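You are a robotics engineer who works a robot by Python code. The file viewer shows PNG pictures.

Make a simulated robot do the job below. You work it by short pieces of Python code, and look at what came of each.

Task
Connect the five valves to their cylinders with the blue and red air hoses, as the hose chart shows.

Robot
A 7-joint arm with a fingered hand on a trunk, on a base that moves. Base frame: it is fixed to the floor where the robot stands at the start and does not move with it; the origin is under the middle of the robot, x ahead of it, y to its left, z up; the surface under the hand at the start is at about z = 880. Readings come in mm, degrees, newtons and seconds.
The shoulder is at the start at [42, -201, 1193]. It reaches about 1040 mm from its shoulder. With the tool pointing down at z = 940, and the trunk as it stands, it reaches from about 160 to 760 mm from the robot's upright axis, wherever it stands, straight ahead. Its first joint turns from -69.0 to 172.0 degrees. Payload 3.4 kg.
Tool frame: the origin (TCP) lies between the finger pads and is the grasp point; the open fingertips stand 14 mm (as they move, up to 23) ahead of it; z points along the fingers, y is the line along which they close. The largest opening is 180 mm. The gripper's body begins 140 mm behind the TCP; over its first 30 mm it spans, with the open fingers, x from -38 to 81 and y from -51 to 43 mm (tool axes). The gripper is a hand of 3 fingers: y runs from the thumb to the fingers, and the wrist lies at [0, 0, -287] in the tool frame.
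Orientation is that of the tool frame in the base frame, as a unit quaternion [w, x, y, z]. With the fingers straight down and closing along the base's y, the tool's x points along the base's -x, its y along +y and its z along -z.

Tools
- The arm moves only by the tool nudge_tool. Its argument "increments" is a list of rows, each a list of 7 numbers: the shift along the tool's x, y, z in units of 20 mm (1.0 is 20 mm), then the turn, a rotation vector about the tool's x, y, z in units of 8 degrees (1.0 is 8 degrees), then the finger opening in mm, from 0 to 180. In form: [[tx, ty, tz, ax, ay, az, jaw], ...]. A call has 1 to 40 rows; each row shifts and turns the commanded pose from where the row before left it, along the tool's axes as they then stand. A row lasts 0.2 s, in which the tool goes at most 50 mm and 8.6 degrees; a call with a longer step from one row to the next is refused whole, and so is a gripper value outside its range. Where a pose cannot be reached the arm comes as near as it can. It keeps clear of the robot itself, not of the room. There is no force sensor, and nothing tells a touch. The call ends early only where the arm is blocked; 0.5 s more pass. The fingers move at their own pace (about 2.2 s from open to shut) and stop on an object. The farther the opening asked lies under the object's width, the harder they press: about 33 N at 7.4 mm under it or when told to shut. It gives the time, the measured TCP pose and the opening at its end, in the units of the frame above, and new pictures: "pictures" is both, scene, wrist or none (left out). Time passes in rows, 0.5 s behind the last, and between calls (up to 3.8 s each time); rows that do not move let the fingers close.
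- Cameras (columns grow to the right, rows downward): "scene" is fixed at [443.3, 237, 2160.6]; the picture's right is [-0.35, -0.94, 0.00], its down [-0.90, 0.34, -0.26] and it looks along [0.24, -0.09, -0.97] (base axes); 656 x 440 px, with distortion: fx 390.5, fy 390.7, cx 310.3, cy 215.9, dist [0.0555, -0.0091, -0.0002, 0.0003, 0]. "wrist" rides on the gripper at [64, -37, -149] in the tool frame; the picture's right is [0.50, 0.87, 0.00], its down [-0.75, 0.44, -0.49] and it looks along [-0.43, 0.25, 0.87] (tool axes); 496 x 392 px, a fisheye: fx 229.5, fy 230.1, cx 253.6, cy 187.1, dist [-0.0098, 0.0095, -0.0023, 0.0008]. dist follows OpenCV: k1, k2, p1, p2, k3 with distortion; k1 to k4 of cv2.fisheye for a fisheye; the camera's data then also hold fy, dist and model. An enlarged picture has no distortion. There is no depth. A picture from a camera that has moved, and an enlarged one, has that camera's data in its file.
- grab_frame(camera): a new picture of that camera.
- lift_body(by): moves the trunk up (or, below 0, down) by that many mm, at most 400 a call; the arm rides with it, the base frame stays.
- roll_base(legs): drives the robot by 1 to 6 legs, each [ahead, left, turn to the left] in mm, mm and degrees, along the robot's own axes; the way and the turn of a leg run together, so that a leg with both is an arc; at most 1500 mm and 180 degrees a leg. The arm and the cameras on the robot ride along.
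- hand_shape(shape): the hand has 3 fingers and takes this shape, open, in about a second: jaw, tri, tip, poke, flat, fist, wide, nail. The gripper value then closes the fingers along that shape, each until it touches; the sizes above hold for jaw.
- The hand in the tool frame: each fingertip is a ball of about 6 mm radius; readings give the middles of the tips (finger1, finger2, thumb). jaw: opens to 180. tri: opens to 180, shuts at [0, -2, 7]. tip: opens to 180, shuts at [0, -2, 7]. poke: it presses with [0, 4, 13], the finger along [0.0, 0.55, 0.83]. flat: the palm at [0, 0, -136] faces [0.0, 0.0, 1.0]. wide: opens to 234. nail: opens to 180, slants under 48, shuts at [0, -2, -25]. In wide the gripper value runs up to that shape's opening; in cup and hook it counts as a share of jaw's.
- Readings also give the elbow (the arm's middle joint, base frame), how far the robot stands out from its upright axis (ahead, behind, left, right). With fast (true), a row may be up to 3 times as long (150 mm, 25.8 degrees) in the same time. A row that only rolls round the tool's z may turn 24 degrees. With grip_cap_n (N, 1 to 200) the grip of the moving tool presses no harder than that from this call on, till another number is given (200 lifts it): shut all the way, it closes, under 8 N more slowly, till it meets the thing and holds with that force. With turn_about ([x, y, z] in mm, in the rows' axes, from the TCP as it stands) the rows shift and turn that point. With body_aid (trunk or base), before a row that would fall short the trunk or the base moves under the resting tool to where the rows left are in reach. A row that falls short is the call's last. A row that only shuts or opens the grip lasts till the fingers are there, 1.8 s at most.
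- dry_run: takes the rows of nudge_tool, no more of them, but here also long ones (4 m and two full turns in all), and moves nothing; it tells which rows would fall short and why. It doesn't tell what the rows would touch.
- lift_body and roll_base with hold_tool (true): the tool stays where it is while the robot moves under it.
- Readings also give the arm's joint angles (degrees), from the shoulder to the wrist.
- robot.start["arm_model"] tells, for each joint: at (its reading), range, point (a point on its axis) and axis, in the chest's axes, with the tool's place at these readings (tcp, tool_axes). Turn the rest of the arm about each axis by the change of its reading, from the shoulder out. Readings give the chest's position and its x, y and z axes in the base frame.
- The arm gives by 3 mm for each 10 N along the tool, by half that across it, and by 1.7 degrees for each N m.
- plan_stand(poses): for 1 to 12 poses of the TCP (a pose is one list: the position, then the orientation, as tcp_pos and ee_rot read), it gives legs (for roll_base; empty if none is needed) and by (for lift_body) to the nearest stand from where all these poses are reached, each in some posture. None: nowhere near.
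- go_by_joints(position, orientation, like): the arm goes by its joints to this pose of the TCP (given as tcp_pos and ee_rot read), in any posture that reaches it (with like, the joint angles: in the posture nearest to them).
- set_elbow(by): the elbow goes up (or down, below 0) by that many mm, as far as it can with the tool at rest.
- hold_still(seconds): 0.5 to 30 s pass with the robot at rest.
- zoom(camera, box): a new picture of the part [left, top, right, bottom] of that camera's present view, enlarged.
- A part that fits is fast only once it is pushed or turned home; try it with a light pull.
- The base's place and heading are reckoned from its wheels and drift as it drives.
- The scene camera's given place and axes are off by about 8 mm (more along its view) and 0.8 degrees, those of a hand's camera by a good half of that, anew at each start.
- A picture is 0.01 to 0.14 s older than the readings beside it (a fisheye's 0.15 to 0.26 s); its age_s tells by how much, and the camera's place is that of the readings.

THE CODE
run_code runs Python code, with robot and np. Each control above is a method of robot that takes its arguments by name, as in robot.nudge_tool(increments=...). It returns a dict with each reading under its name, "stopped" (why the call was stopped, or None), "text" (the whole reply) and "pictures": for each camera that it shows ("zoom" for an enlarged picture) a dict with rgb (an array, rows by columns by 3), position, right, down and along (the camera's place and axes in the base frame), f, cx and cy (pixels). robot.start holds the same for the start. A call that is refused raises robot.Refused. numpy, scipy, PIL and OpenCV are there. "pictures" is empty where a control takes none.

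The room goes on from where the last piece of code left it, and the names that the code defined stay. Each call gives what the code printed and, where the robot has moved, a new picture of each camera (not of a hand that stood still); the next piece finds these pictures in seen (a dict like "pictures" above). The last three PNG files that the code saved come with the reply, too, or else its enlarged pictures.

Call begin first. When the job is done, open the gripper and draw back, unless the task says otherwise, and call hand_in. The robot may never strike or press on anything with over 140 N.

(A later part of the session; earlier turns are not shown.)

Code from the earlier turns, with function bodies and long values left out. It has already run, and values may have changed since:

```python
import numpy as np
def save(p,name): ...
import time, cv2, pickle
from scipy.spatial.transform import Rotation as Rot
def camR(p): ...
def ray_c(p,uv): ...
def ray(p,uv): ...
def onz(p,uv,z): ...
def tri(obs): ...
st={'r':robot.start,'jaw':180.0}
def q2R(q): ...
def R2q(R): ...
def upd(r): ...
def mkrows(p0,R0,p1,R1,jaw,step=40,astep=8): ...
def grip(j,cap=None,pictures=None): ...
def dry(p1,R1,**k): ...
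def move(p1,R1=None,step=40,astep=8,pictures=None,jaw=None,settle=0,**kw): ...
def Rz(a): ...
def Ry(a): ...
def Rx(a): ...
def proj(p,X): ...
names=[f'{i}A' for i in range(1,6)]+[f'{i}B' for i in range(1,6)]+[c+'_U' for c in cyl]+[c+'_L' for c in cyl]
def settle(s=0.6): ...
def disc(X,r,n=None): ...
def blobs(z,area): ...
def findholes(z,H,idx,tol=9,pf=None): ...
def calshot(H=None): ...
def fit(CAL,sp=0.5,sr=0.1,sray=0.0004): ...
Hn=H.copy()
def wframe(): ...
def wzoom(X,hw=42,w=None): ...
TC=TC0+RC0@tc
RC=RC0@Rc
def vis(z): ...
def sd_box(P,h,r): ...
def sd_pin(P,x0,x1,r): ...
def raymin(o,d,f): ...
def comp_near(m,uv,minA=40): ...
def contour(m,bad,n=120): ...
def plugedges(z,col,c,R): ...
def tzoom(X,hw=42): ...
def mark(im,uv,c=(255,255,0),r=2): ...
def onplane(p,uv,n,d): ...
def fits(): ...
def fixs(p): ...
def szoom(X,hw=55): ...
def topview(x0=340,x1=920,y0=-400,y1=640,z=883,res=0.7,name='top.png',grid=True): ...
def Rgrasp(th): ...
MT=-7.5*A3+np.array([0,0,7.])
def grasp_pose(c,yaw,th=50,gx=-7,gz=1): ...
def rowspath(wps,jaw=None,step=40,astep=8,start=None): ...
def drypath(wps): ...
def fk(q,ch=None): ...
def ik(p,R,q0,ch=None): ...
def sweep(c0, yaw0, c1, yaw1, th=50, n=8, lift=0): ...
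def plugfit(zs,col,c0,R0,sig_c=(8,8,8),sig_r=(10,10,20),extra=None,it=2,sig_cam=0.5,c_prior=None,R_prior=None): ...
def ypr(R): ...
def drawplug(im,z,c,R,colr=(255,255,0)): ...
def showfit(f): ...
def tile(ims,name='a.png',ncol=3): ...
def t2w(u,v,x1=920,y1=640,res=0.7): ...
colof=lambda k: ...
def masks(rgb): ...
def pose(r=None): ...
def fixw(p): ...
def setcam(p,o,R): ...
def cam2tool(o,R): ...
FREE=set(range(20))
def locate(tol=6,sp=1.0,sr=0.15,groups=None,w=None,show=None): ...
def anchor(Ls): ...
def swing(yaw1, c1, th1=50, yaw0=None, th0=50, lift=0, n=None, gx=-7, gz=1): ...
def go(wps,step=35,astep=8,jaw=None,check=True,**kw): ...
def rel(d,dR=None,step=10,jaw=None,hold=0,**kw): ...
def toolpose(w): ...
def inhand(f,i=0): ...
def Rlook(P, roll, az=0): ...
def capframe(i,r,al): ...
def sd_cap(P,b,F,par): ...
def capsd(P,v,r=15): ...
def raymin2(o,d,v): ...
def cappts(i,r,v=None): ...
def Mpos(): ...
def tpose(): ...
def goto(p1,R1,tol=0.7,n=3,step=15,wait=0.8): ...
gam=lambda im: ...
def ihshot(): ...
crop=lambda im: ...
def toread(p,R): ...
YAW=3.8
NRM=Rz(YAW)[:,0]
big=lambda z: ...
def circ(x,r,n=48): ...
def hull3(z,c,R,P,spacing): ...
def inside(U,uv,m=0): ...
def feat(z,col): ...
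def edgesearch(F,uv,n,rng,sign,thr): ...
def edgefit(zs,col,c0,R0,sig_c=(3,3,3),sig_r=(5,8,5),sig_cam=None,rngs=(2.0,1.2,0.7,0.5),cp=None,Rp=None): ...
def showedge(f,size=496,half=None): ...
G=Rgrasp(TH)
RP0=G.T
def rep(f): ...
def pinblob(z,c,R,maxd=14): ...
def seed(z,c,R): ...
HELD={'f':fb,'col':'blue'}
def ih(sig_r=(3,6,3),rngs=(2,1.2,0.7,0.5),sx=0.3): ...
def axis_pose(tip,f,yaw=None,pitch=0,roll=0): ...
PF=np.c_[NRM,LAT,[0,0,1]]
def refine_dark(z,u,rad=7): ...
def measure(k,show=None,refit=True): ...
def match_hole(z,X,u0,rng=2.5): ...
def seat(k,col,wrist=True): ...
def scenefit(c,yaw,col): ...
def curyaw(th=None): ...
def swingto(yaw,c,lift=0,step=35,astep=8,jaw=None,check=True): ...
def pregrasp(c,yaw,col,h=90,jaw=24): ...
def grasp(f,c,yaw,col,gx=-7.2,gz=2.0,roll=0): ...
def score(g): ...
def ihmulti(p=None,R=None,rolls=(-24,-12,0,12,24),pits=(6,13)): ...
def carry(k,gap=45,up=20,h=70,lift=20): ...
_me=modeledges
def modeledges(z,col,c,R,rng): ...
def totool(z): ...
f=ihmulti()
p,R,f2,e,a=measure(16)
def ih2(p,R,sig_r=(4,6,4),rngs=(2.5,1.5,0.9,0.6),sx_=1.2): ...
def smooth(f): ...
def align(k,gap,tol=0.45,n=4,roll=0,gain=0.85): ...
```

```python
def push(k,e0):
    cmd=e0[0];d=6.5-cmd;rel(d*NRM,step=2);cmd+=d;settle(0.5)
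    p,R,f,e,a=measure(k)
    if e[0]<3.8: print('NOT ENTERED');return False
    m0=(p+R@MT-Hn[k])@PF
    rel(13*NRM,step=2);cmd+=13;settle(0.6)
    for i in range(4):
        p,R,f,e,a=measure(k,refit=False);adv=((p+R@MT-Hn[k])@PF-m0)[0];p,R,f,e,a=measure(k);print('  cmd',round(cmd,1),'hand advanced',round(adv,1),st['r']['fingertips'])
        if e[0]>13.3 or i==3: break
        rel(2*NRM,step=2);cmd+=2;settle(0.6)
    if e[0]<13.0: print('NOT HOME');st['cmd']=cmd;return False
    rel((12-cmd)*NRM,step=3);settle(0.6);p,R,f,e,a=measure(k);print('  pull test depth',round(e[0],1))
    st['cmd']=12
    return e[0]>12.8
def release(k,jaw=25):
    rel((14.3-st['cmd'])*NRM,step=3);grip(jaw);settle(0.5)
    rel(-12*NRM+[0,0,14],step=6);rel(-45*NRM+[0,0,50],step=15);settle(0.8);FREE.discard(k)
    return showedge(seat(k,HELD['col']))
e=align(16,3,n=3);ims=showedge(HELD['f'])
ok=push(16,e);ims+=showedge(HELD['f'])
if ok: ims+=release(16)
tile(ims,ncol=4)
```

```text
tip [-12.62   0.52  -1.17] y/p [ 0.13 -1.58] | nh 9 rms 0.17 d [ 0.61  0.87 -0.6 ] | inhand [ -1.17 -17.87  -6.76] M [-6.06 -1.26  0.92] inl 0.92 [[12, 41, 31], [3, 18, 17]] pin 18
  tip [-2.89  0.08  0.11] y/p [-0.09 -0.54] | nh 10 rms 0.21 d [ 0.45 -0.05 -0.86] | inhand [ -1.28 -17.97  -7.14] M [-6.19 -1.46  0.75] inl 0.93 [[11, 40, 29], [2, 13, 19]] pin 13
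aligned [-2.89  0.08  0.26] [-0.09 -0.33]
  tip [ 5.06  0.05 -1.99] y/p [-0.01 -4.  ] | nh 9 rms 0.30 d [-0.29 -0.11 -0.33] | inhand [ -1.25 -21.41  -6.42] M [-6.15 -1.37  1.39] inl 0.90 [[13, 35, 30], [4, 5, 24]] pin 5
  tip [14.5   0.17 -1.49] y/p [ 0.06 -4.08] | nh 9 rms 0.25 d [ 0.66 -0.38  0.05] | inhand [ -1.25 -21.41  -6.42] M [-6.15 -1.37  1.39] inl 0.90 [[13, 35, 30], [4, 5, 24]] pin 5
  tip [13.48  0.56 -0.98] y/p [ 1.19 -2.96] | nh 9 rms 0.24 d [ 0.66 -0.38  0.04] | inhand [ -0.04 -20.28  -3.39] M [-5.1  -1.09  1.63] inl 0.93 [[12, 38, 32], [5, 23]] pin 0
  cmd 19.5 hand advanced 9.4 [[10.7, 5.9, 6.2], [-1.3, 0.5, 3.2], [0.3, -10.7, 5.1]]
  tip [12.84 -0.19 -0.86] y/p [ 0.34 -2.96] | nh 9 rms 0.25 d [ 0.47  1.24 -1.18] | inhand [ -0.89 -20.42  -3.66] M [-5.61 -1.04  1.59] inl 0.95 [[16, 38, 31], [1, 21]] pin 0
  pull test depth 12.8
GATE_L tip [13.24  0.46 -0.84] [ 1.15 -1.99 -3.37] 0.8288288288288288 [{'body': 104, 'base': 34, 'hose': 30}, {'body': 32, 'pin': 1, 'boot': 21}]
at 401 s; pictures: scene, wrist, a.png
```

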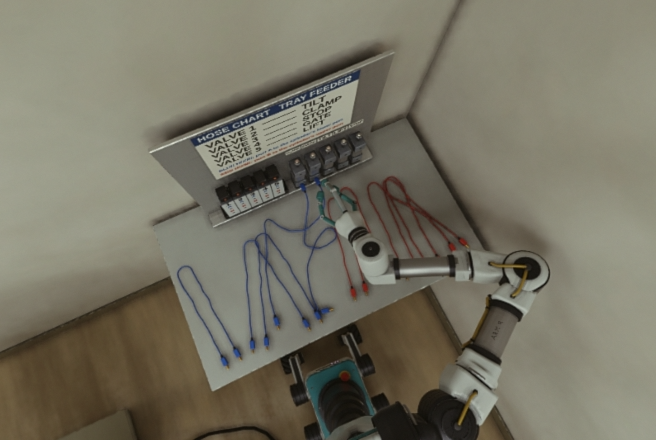

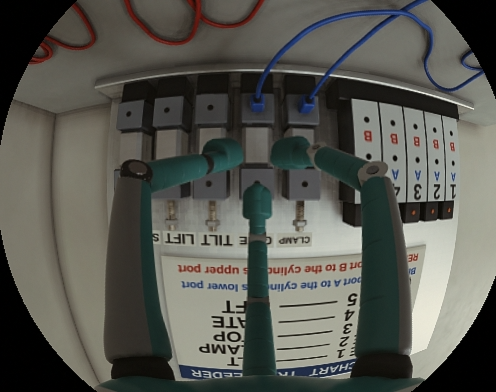

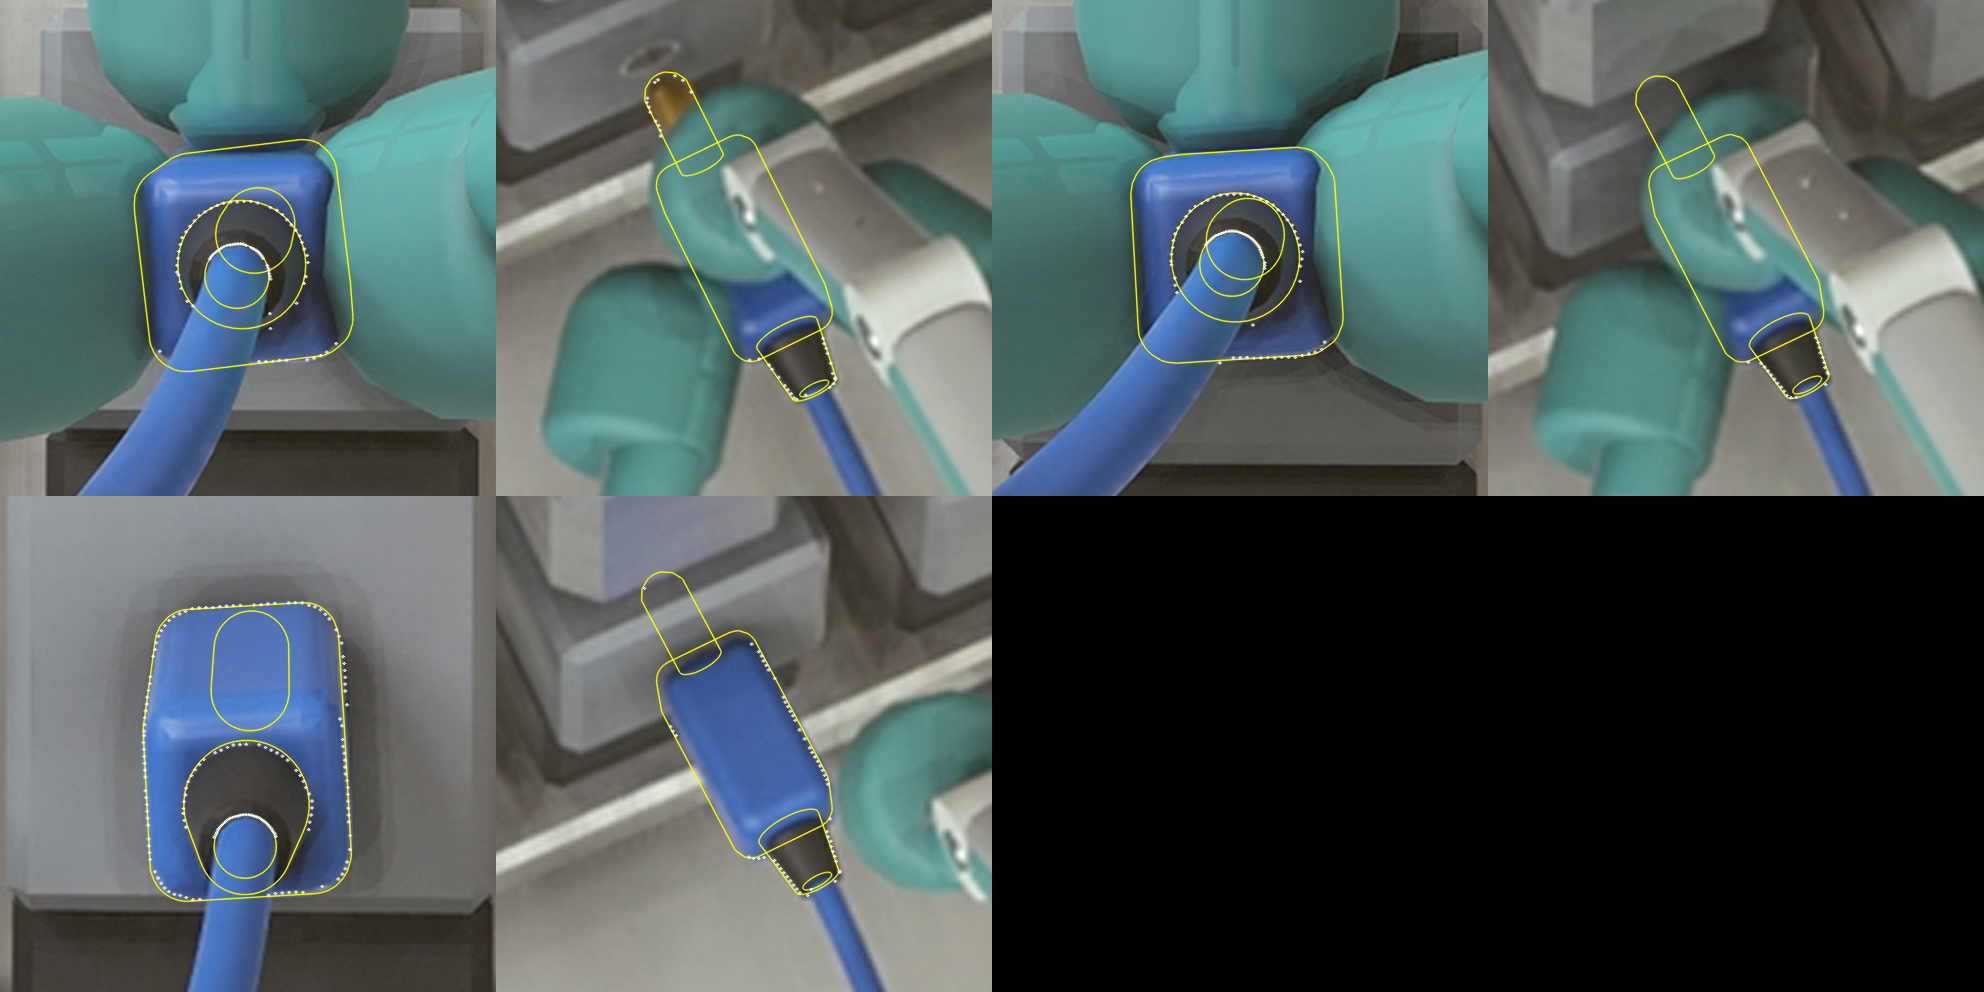

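```python
INS={15:'blue',16:'blue'}
def inspect(ks,views=((45,35,40),(-35,35,40),(4,10,30)),dist=70,jaw=None):
    V={k:[] for k in ks};c0=Hn[ks].mean(0)
    for yw,th,up in views:
        p,R=grasp_pose(c0-NRM*25-Rz(yw)[:,0]*dist+[0,0,up+30],yw,th)
        go([(p,R)],step=25,astep=7,jaw=jaw);st['yaw']=yw;settle(1)
        L=locate(tol=4,sp=0.8,sr=0.1);print('view',yw,L['n'],L['d'][:3])
        for k in ks: V[k].append(setcam(wzoom(Hn[k]-12*NRM,42,L['w']),L['o'],L['R']))
    out=[]
    for k in ks:
        zs=V[k]+[szoom(Hn[k]-12*NRM)]
        f=edgefit(zs,INS[k],Hn[k]-12.3*NRM,PF,sig_c=(3,0.7,0.7),sig_r=(30,2,2),sig_cam=[0.2]*len(zs),rngs=(3,2,1.2,0.7,0.5))
        print(names[k],'tip',(f['c']+26*f['R'][:,0]-Hn[k])@PF,ypr(PF.T@f['R']),round(f['inl'],2));out.append(f)
    return out
fs=inspect([15,16]);tile(sum([showedge(f,400,26) for f in fs],[]),ncol=4)
```

```text
view 45 15 [ 0.81 -1.5   0.34]
view -35 13 [ 1.18 -0.63  0.21]
view 4 13 [ 0.27  0.82 -0.56]
CLAMP_L tip [13.31  0.08 -1.18] [-0.39 -0.84 -2.28] 0.88
GATE_L tip [11.74  0.53 -0.77] [ 1.63 -3.02 -2.45] 0.89
at 411 s; pictures: scene, wrist, a.png
```

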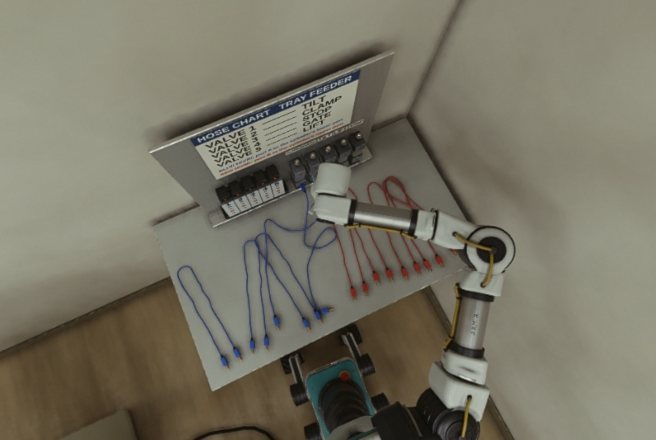

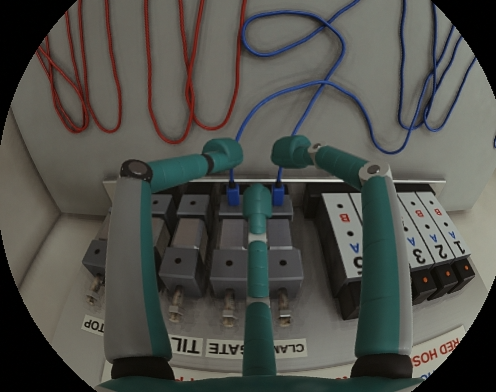

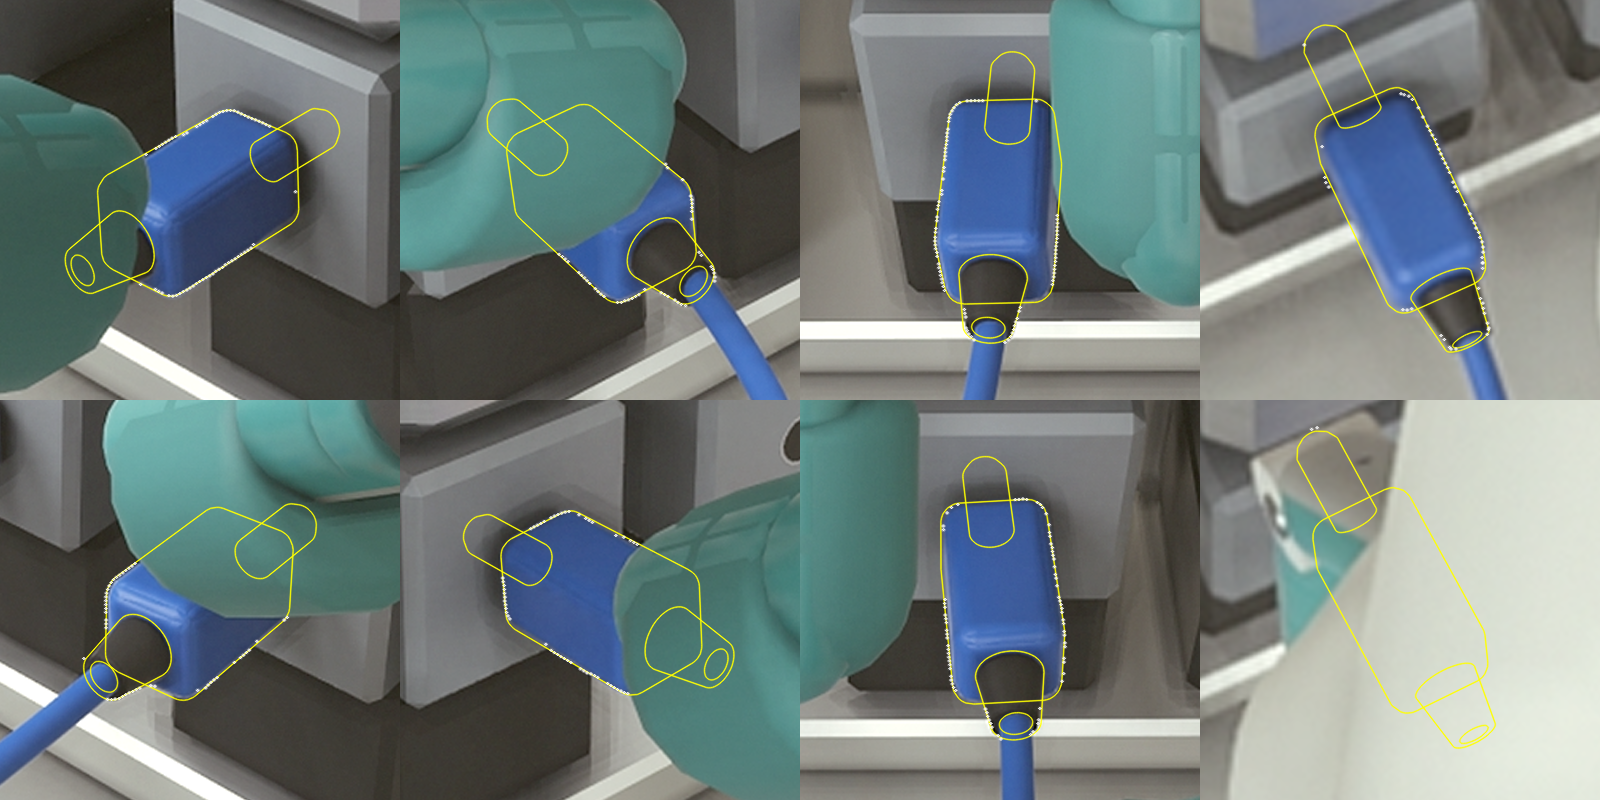

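```python
def repush(k,col,depth=11.7,th=63,roll=0):
    def gp(off):
        p,R=grasp_pose(Hn[k]+(depth-26)*NRM,YAW,th,-8,1.5);M=p+R@MT;R=PF@Rx(roll)@PF.T@R;return M-R@MT+PF@np.array(off,float),R
    go([gp([-55,0,65]),gp([-12,0,16])],step=20,astep=6,jaw=25);st['yaw']=YAW;settle(1)
    L=locate(tol=4,sp=0.8,sr=0.1);p,R=cam2tool(L['o'],L['R']);p1,R1=gp([-6,0,0]);rel(p1-p,R1@R.T,step=5);settle(0.8)
    L=locate(tol=4,sp=0.8,sr=0.1);p,R=cam2tool(L['o'],L['R']);p1,R1=gp([0,0,0]);print('err',(p1-p)@PF);rel(p1-p,step=3);settle(0.6)
    grip(11,cap=40);r=settle(0.6);print(r['fingertips'])
    L=locate(tol=4,sp=0.8,sr=0.1);p,R=cam2tool(L['o'],L['R'])
    HELD.update(col=col,gx=-8,hist=[],f=dict(c=(Hn[k]+(depth-26)*NRM-p)@R,R=R.T@PF))
    p,R,f,e,a=measure(k);st['cmd']=depth+1
    for d in (4,3,2,2):
        rel(d*NRM,step=2);st['cmd']+=d;settle(0.6);p,R,f,e,a=measure(k);print('   cmd',st['cmd'],'M',(p+R@MT-Hn[k])@PF)
repush(16,'blue');tile(showedge(HELD['f']))
```

```text
err [3.75 0.35 0.62]
[[10.0, 6.8, 6.4], [-1.5, 0.3, 3.0], [-0.5, -11.4, 5.8]]
  tip [12.74  0.14 -0.51] y/p [-1.67 -2.73] | nh 9 rms 0.21 d [ 0.54 -0.25 -0.03] | inhand [ -1.86 -20.86  -1.72] M [-9.05 -1.31  0.2 ] inl 0.96 [[16, 37, 30], [3, 20]] pin 0
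  tip [12.87  0.01 -0.63] y/p [-1.46 -2.8 ] | nh 8 rms 0.24 d [-0.66 -0.82 -0.13] | inhand [ -1.67 -20.91  -2.09] M [-7.75 -1.12  1.16] inl 0.96 [[16, 37, 30], [4, 17]] pin 0
   cmd 16.7 M [-20.8   -0.23   2.21]
  tip [13.56 -0.08 -1.2 ] y/p [-1.08 -3.42] | nh 8 rms 0.20 d [ 0.35 -0.17 -0.91] | inhand [ -1.29 -21.44  -2.5 ] M [-7.93 -1.    1.8 ] inl 0.92 [[15, 39, 32], [3, 23]] pin 0
   cmd 19.7 M [-20.22  -0.38   2.66]
  tip [14.02  0.07 -0.84] y/p [-0.35 -2.84] | nh 9 rms 0.22 d [0.43 1.28 0.21] | inhand [ -0.53 -20.91  -2.58] M [-7.2  -0.97  1.76] inl 0.97 [[13, 36, 29], [4, 19]] pin 0
   cmd 21.7 M [-19.06  -0.63   2.6 ]
  tip [14.66  0.37 -1.03] y/p [ 0.13 -2.73] | nh 9 rms 0.24 d [-0.29 -0.24 -0.84] | inhand [  0.04 -20.7   -2.19] M [-7.17 -0.81  2.18] inl 0.97 [[15, 37, 31], [1, 22]] pin 0
   cmd 23.7 M [-18.36  -0.45   2.75]
at 426 s; pictures: scene, wrist, a.png
```

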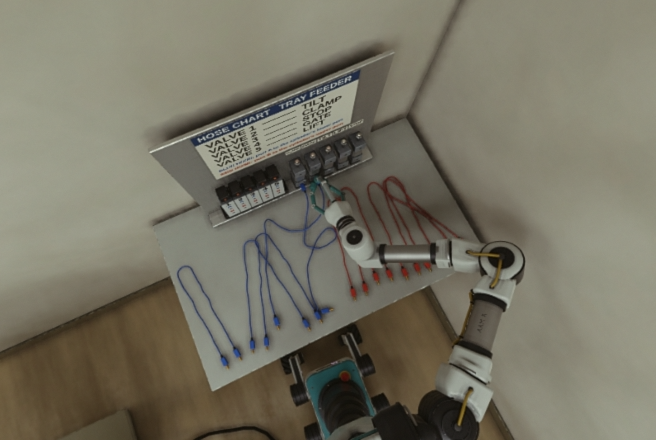

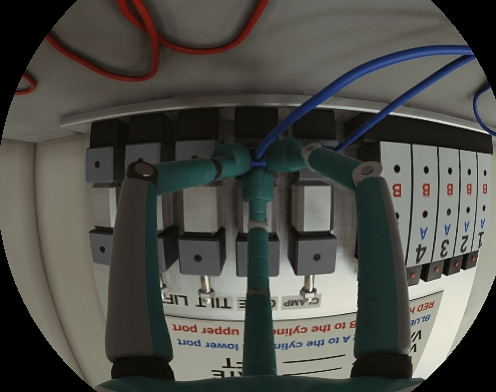

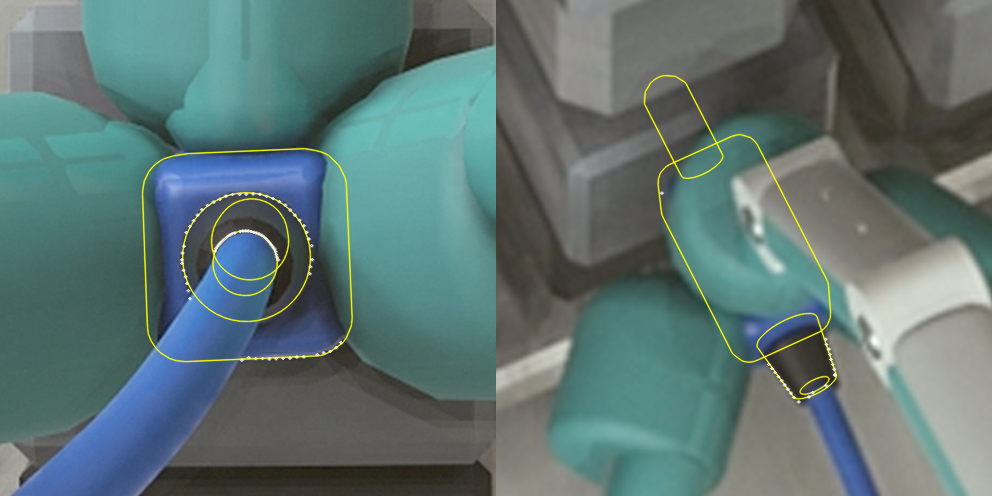

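```python
rel(1.5*NRM+[0,0,-1.0],step=2);st['cmd']+=1.5;settle(0.6);p,R,f,e,a=measure(16);print('   M',(p+R@MT-Hn[16])@PF)
rel(-13*NRM,step=3);st['cmd']-=13;settle(0.6);p,R,f,e,a=measure(16);print('   M',(p+R@MT-Hn[16])@PF)
ims=release(16)
fs=inspect([15,16],dist=85);tile(sum([showedge(f,400,26) for f in fs],[]),ncol=4)
```

```text
tip [23.8  -2.48 -4.43] y/p [ -2.02 -10.01] | nh 11 rms 0.25 d [ 1.17 -0.01  1.34] | inhand [ -2.19 -28.52  -2.81] M [-9.99 -1.07  3.93] inl 0.79 [[3, 6, 15], [4]] pin 0
   M [-10.97  -2.19   5.74]
  tip [13.54  0.59 -0.3 ] y/p [0.18 3.02] | nh 8 rms 0.22 d [ 0.37 -0.36 -0.21] | inhand [  0.15 -15.36   4.98] M [-9.79  0.02  5.6 ] inl 0.94 [[1, 37, 30], [13, 23]] pin 0
   M [-22.49  -0.     3.39]
GATE_L tip [13.35  0.29  0.25] [ 0.71  2.31 36.45] 0.8285714285714286 [{'body': 69, 'base': 29, 'hose': 28}, {'body': 29, 'boot': 20}]
view 45 15 [ 0.76 -0.96 -0.84]
view -35 13 [ 0.34 -0.9  -0.56]
view 4 12 [ 1.01  0.05 -1.31]
CLAMP_L tip [13.3   0.47 -1.1 ] [ 0.1  -0.81  0.04] 0.87
GATE_L tip [12.09  0.33 -0.53] [ 0.95  0.06 41.35] 0.89
at 447 s; pictures: scene, wrist, a.png
```

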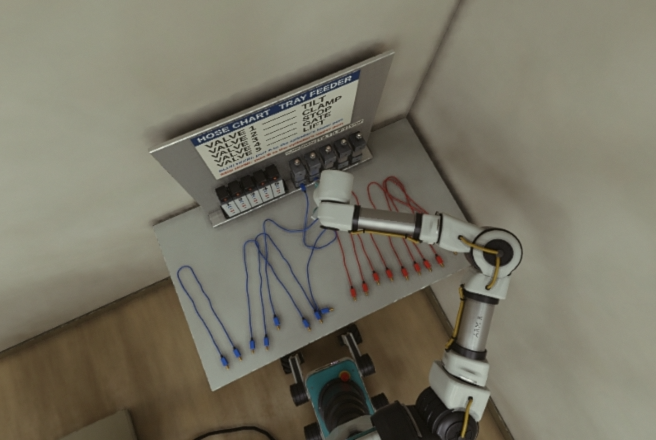

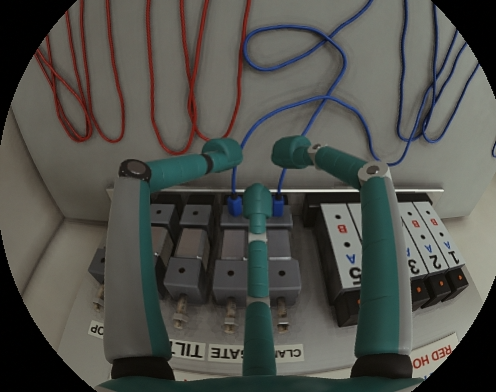

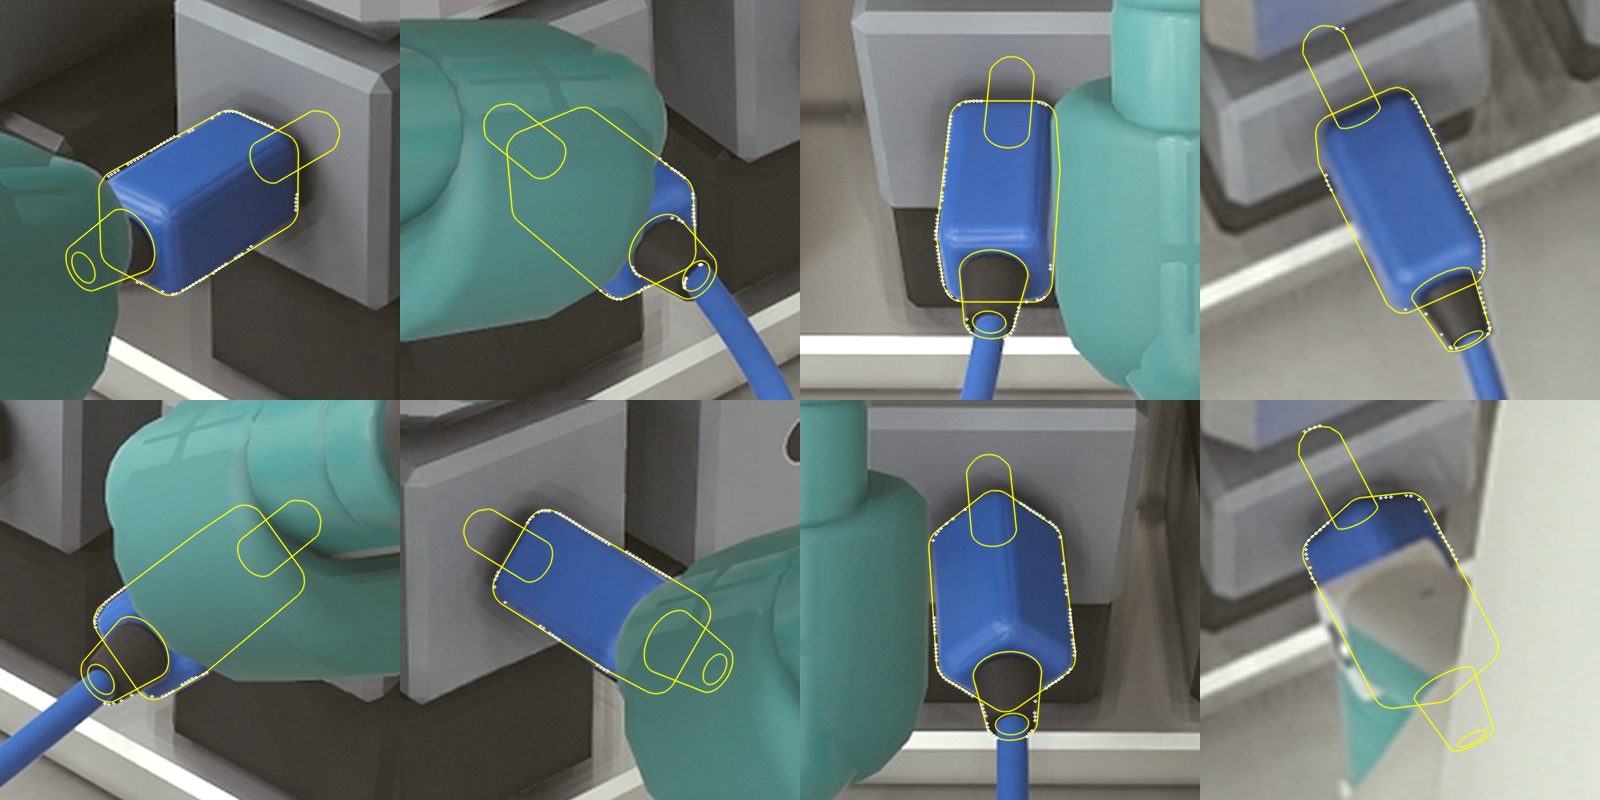

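```python
def forkpush(k,th=60,roll=0,steps=(6,3,3,2,2),approach=True):
    def gp(x,off=(0,0,0)):
        p,R=grasp_pose(Hn[k]+(13.3-26)*NRM,YAW,th,x,2.0);M=p+R@MT;R=PF@Rx(roll)@PF.T@R;return M-R@MT+PF@np.array(off,float),R
    if approach:
        go([gp(-26,[-40,0,65]),gp(-26,[-3,0,18])],step=20,astep=6,jaw=22);st['yaw']=YAW;settle(1)
        L=locate(tol=4,sp=0.8,sr=0.1);p,R=cam2tool(L['o'],L['R']);p1,R1=gp(-25);rel(p1-p,R1@R.T,step=5);settle(0.8)
    L=locate(tol=4,sp=0.8,sr=0.1);p,R=cam2tool(L['o'],L['R']);p1,R1=gp(-25);rel(p1-p,step=3);grip(12.5);r=settle(0.6);print(r['fingertips'])
    cmd=-25;ims=[gam(tzoom([0,0,7],45)['rgb'][::-1,::-1])]
    for d in steps:
        rel(d*NRM,step=2);cmd+=d;r=settle(0.6);L=locate(tol=4,sp=0.8,sr=0.1);p,R=cam2tool(L['o'],L['R'])
        m=(p+R@MT-Hn[k])@PF+[12.7,0,0];print('  cmd',cmd,'M',m,'lag',round(cmd-m[0],1),r['fingertips'])
        if cmd-m[0]>7.5: break
    ims.append(gam(tzoom([0,0,7],45)['rgb'][::-1,::-1]))
    rel((-24-cmd)*NRM,step=4);grip(24);rel(-5*NRM+[0,0,18],step=6);rel(-40*NRM+[0,0,45],step=15);settle(0.8)
    return ims
ims=forkpush(16)
fs=inspect([15,16],dist=85,jaw=70);tile([cv2.resize(i,(400,400)) for i in ims]+sum([showedge(f,400,26)[:3] for f in fs],[]),ncol=4)
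```

```text
[[11.1, 5.8, 6.1], [-11.4, 5.9, 7.0], [0.2, -11.5, 6.6]]
  cmd -19 M [-19.24  -0.48   3.11] lag 0.2 [[10.5, 7.4, 6.9], [-11.4, 5.9, 7.0], [0.9, -13.1, 7.1]]
  cmd -16 M [-17.35  -0.43   3.7 ] lag 1.3 [[11.7, 6.8, 7.2], [-11.4, 5.9, 7.0], [0.9, -13.1, 7.1]]
  cmd -13 M [-15.82   0.22   2.64] lag 2.8 [[10.7, 6.9, 6.7], [-3.2, 1.9, 3.9], [-0.2, -11.5, 5.8]]
  cmd -11 M [-14.28   0.37   2.86] lag 3.3 [[10.8, 5.6, 6.9], [-1.8, 0.3, 4.1], [-0.2, -11.5, 5.8]]
  cmd -9 M [-12.61   0.7    3.44] lag 3.6 [[11.5, 6.6, 7.1], [-0.5, -0.3, 3.4], [-0.2, -11.5, 5.8]]
view 45 15 [ 1.73 -0.53  0.38]
view -35 12 [0.44 0.8  0.11]
view 4 11 [ 0.31 -1.23  0.85]
CLAMP_L tip [13.17  0.19 -0.73] [-0.2  -0.1  -2.03] 0.93
GATE_L tip [12.74 -0.06 -1.1 ] [ 0.36 -0.59 33.18] 0.83
at 478 s; pictures: scene, wrist, a.png
```

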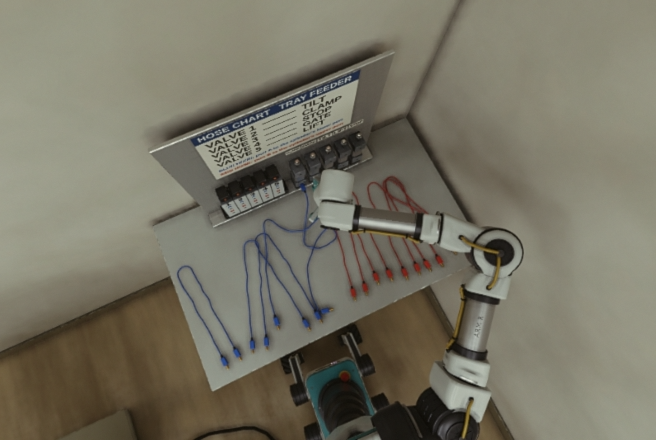

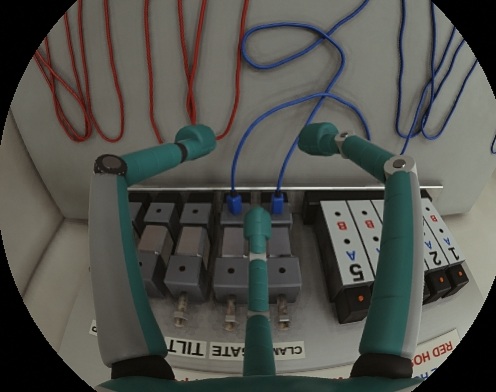

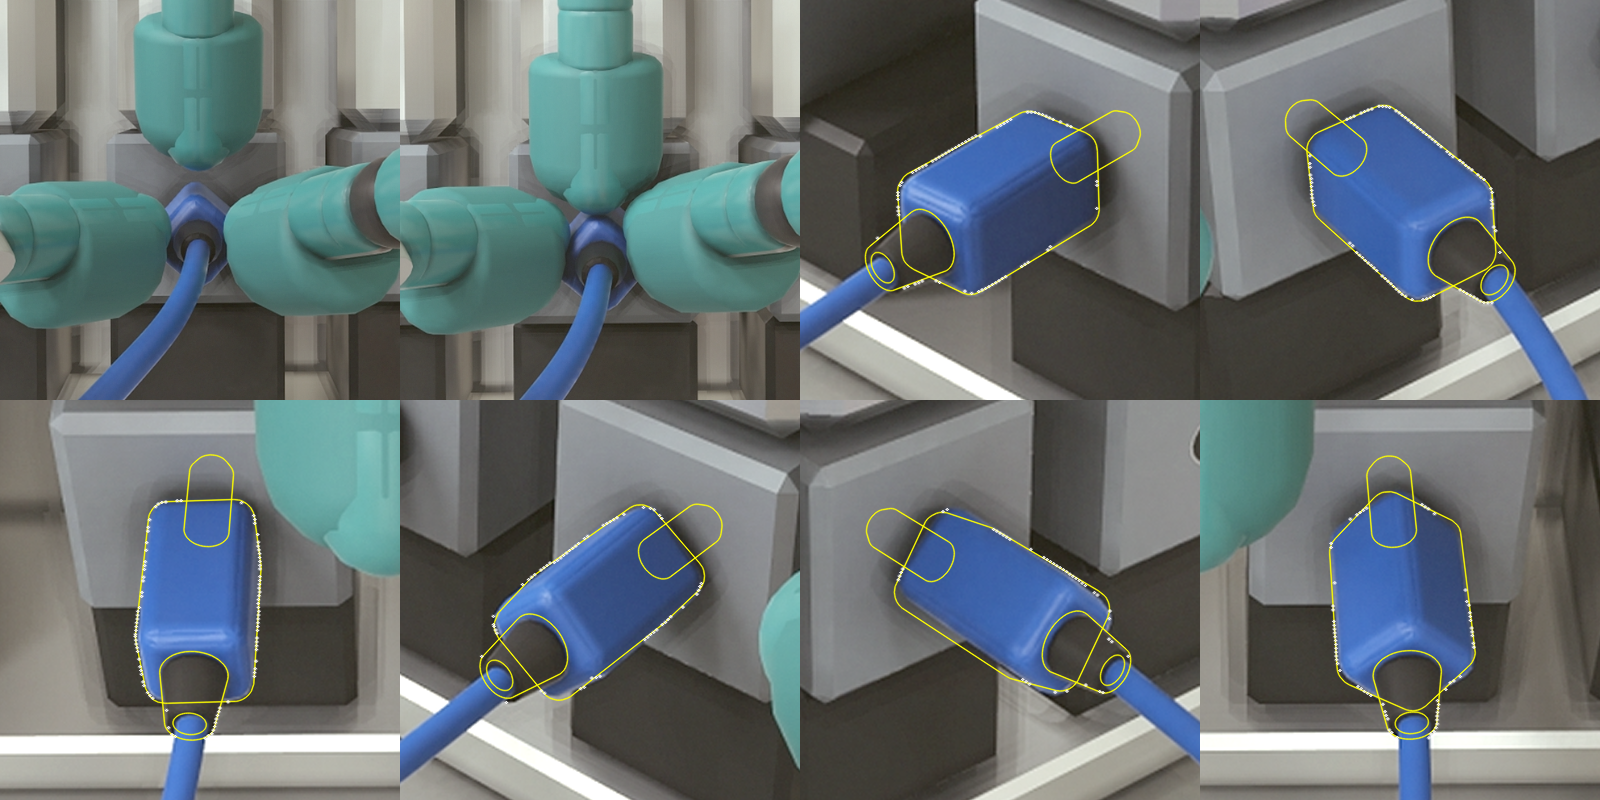

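```python
def seatfit(zs,k,col,rolls=(-30,-10,10,30,45)):
    best=None
    for ro in rolls:
        f=edgefit(zs,col,Hn[k]-13*NRM+[0,0,-0.5],PF@Rx(ro),sig_c=(3,0.5,0.5),sig_r=(15,1.5,1.5),sig_cam=[0.15]*len(zs),rngs=(2,1.2,0.7));s=score(f)
        if best is None or s>best[0]: best=(s,f)
    f=best[1];f=edgefit(zs,col,f['c'],f['R'],sig_c=(3,1,1),sig_r=(15,2,2),sig_cam=[0.15]*len(zs),rngs=(1.2,0.8,0.6,0.5))
    print(names[k],'tip',(f['c']+26*f['R'][:,0]-Hn[k])@PF,'centre',(f['c']-Hn[k])@PF,ypr(PF.T@f['R']),round(f['inl'],2),round(score(f)),f['dc'].round(1).tolist());return f
fs2=[seatfit(f['zs'][:3],k,'blue') for f,k in zip(fs,(15,16))]
tile(sum([showedge(f,500,22) for f in fs2],[]),ncol=3)
```

```text
CLAMP_L tip [12.95  0.06 -0.64] centre [-13.05   0.17  -0.59] [-0.24 -0.11 -1.26] 0.98 207 [[0.0, -0.1, -0.0], [-0.0, 0.0, -0.0], [0.0, 0.1, 0.0]]
GATE_L tip [12.36  0.53 -0.54] centre [-13.64  -0.13  -0.63] [  1.46   0.2  -44.17] 0.91 204 [[-0.0, -0.0, -0.0], [0.0, 0.0, 0.0], [-0.0, -0.0, 0.0]]
at 478 s; pictures: a.png
```

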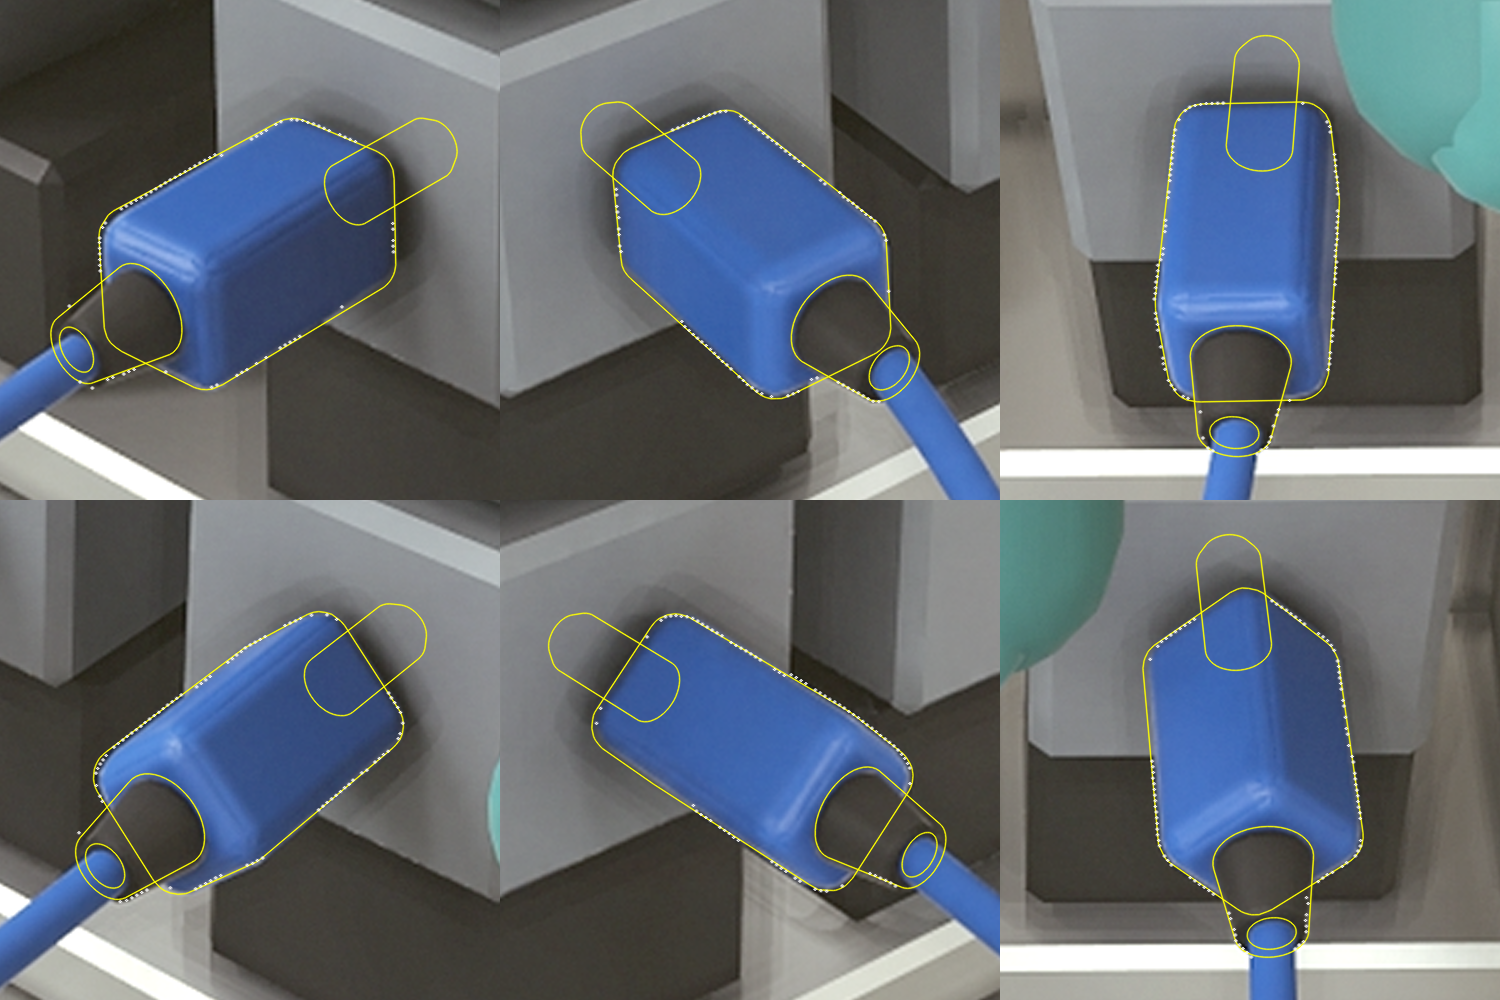

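```python
HZ=np.array([0,0,-0.5])
def regrasp(k,col,depth=12.4,th=58,roll=0,proll=0,gx=-8,gz=0.5):
    def gp(off):
        p,R=grasp_pose(Hn[k]+HZ+(depth-26)*NRM,YAW,th,gx,gz);c=Hn[k]+HZ;Q=PF@Rx(roll)@PF.T
        return c+Q@(p+PF@np.array(off,float)-c),Q@R
    go([gp([-55,0,65]),gp([-14,0,16])],step=20,astep=6,jaw=28);st['yaw']=YAW;settle(1)
    L=locate(tol=4,sp=0.8,sr=0.1);p,R=cam2tool(L['o'],L['R']);p1,R1=gp([-7,0,0]);rel(p1-p,R1@R.T,step=5);settle(0.8)
    L=locate(tol=4,sp=0.8,sr=0.1);p,R=cam2tool(L['o'],L['R']);p1,R1=gp([0,0,0]);print('err',(p1-p)@PF);rel(p1-p,step=3);settle(0.6)
    grip(11,cap=40);r=settle(0.6);print(r['fingertips'])
    L=locate(tol=4,sp=0.8,sr=0.1);p,R=cam2tool(L['o'],L['R'])
    HELD.update(col=col,gx=gx,hist=[],f=dict(c=(Hn[k]+HZ+(depth-26)*NRM-p)@R,R=R.T@PF@Rx(roll)))
    st['cmd']=depth+1.3
    return p,R
def rollabout(k,ang):
    L=locate(tol=4,sp=0.8,sr=0.1);p,R=cam2tool(L['o'],L['R']);p0,R0=pose();c=Hn[k]+HZ+(p0-p);wps=[]
    for a in np.linspace(0,ang,int(abs(ang)/4)+2)[1:]:
        Q=PF@Rx(a)@PF.T;wps.append((c+Q@(p0-c),Q@R0))
    go(wps,check=False);settle(0.8)
def wiggle(a=1.2):
    R=pose()[1];rows=[]
    for d in ([0,0,-a],[0,0,0],[0,a,a],[0,0,0],[0,-a,a],[0,0,0],[0,-a,-a],[0,0,0],[0,a,0]):
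        rows.append([*(R.T@PF@np.array(d,float)/20),0,0,0,st['jaw']])
    upd(robot.nudge_tool(increments=[[float(x) for x in r_] for r_ in rows]))
regrasp(16,'blue',roll=-35);ims=[gam(tzoom([0,0,7],42)['rgb'][::-1,::-1])]
rollabout(16,35);p,R,f,e,a=measure(16);print((p+R@MT-Hn[16])@PF);ims+=showedge(f);tile(ims)
```

```text
err [ 7.22  0.01 -0.23]
[[6.6, 8.2, 5.4], [-3.2, 1.6, 2.9], [-0.5, -11.3, 4.6]]
  tip [12.95 -0.05  0.16] y/p [-1.21  1.61] | nh 9 rms 0.22 d [0.23 0.83 0.02] | inhand [ -1.49 -12.1   -0.98] M [-7.49 -0.88  1.84] inl 0.92 [[15, 31, 30], [2, 22]] pin 0
[-20.59  -0.19   1.07]
at 491 s; pictures: scene, wrist, a.png
```

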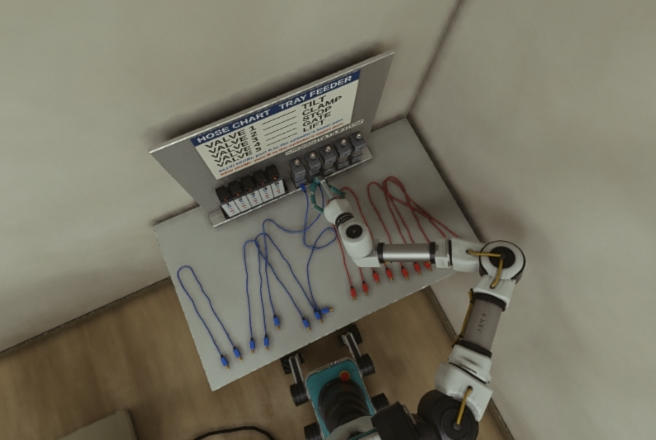

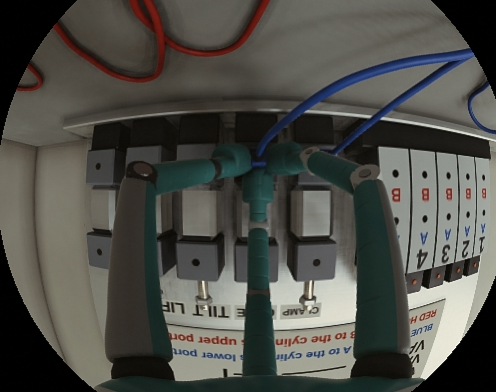

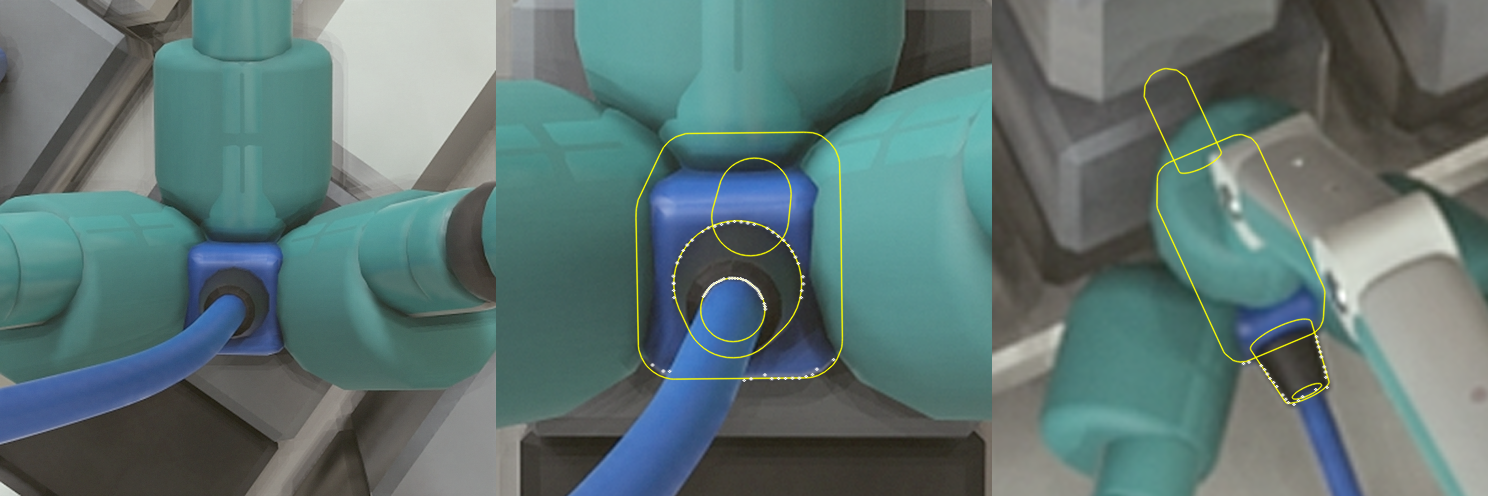

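```python
def mm(k,t=''):
    p,R,f,e,a=measure(k);m=(p+R@MT-Hn[k])@PF;print('   ',t,'cmd',round(st['cmd'],1),'M',m);return p,R,f,e,a,m
def adv(d): rel(d*NRM,step=2);st['cmd']+=d;settle(0.5)
st['cmd']=13.0
adv(4);mm(16);adv(3);mm(16);wiggle();settle(0.4);mm(16,'wiggled');adv(2);mm(16);adv(-6.5);mm(16)
def letgo(k,jaw=25):
    grip(jaw);settle(0.4);rel(-12*NRM+[0,0,14],step=6);rel(-45*NRM+[0,0,50],step=15);settle(0.6);FREE.discard(k);INS[k]=HELD['col']
letgo(16)
def inspect(ks,views=((45,35,40),(-35,35,40)),dist=85,jaw=70,dz=0):
    V={k:[] for k in ks};c0=Hn[ks].mean(0)
    for yw,th,up in views:
        p,R=grasp_pose(c0-NRM*25-Rz(yw)[:,0]*dist+[0,0,up+30+dz],yw,th)
        go([(p,R)],step=25,astep=7,jaw=jaw);st['yaw']=yw;settle(1)
        L=locate(tol=4,sp=0.8,sr=0.1);print('view',yw,L['n'],L['d'][:3])
        for k in ks: V[k].append(setcam(wzoom(Hn[k]-12*NRM,42,L['w']),L['o'],L['R']))
    return [seatfit(V[k],k,INS[k]) for k in ks]
fs=inspect([15,16]);tile(sum([showedge(f,400,24) for f in fs],[]),ncol=4)
```

```text
tip [13.53  0.27 -0.46] y/p [-0.81  0.93] | nh 8 rms 0.22 d [ 0.82  0.44 -0.54] | inhand [ -1.02 -12.6   -0.34] M [-7.24 -0.86  2.31] inl 0.93 [[14, 34, 30], [3, 26]] pin 0
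     cmd 17.0 M [-19.75  -0.11   1.31]
  tip [14.34  0.42 -0.2 ] y/p [-0.86  1.17] | nh 9 rms 0.24 d [-0.91  0.32 -0.23] | inhand [ -1.06 -12.36  -0.24] M [-6.94 -0.58  2.65] inl 0.94 [[10, 31, 32], [2, 22]] pin 0
     cmd 20.0 M [-18.64   0.35   1.78]
Traceback (most recent call last):
  File "code64", line 5, in <module>
    adv(4);mm(16);adv(3);mm(16);wiggle();settle(0.4);mm(16,'wiggled');adv(2);mm(16);adv(-6.5);mm(16)
                                         ~~~~~~^^^^^
  File "code10", line 8, in settle
    def settle(s=0.6): return upd(robot.hold_still(seconds=s))
                                  ~~~~~~~~~~~~~~~~^^^^^^^^^^^
Refused: 0.4 is not a number from 0.5 to 30
at 497 s; pictures: scene, wrist, 1275_zoom.png, 1276_zoom.png, 1277_zoom.png
```

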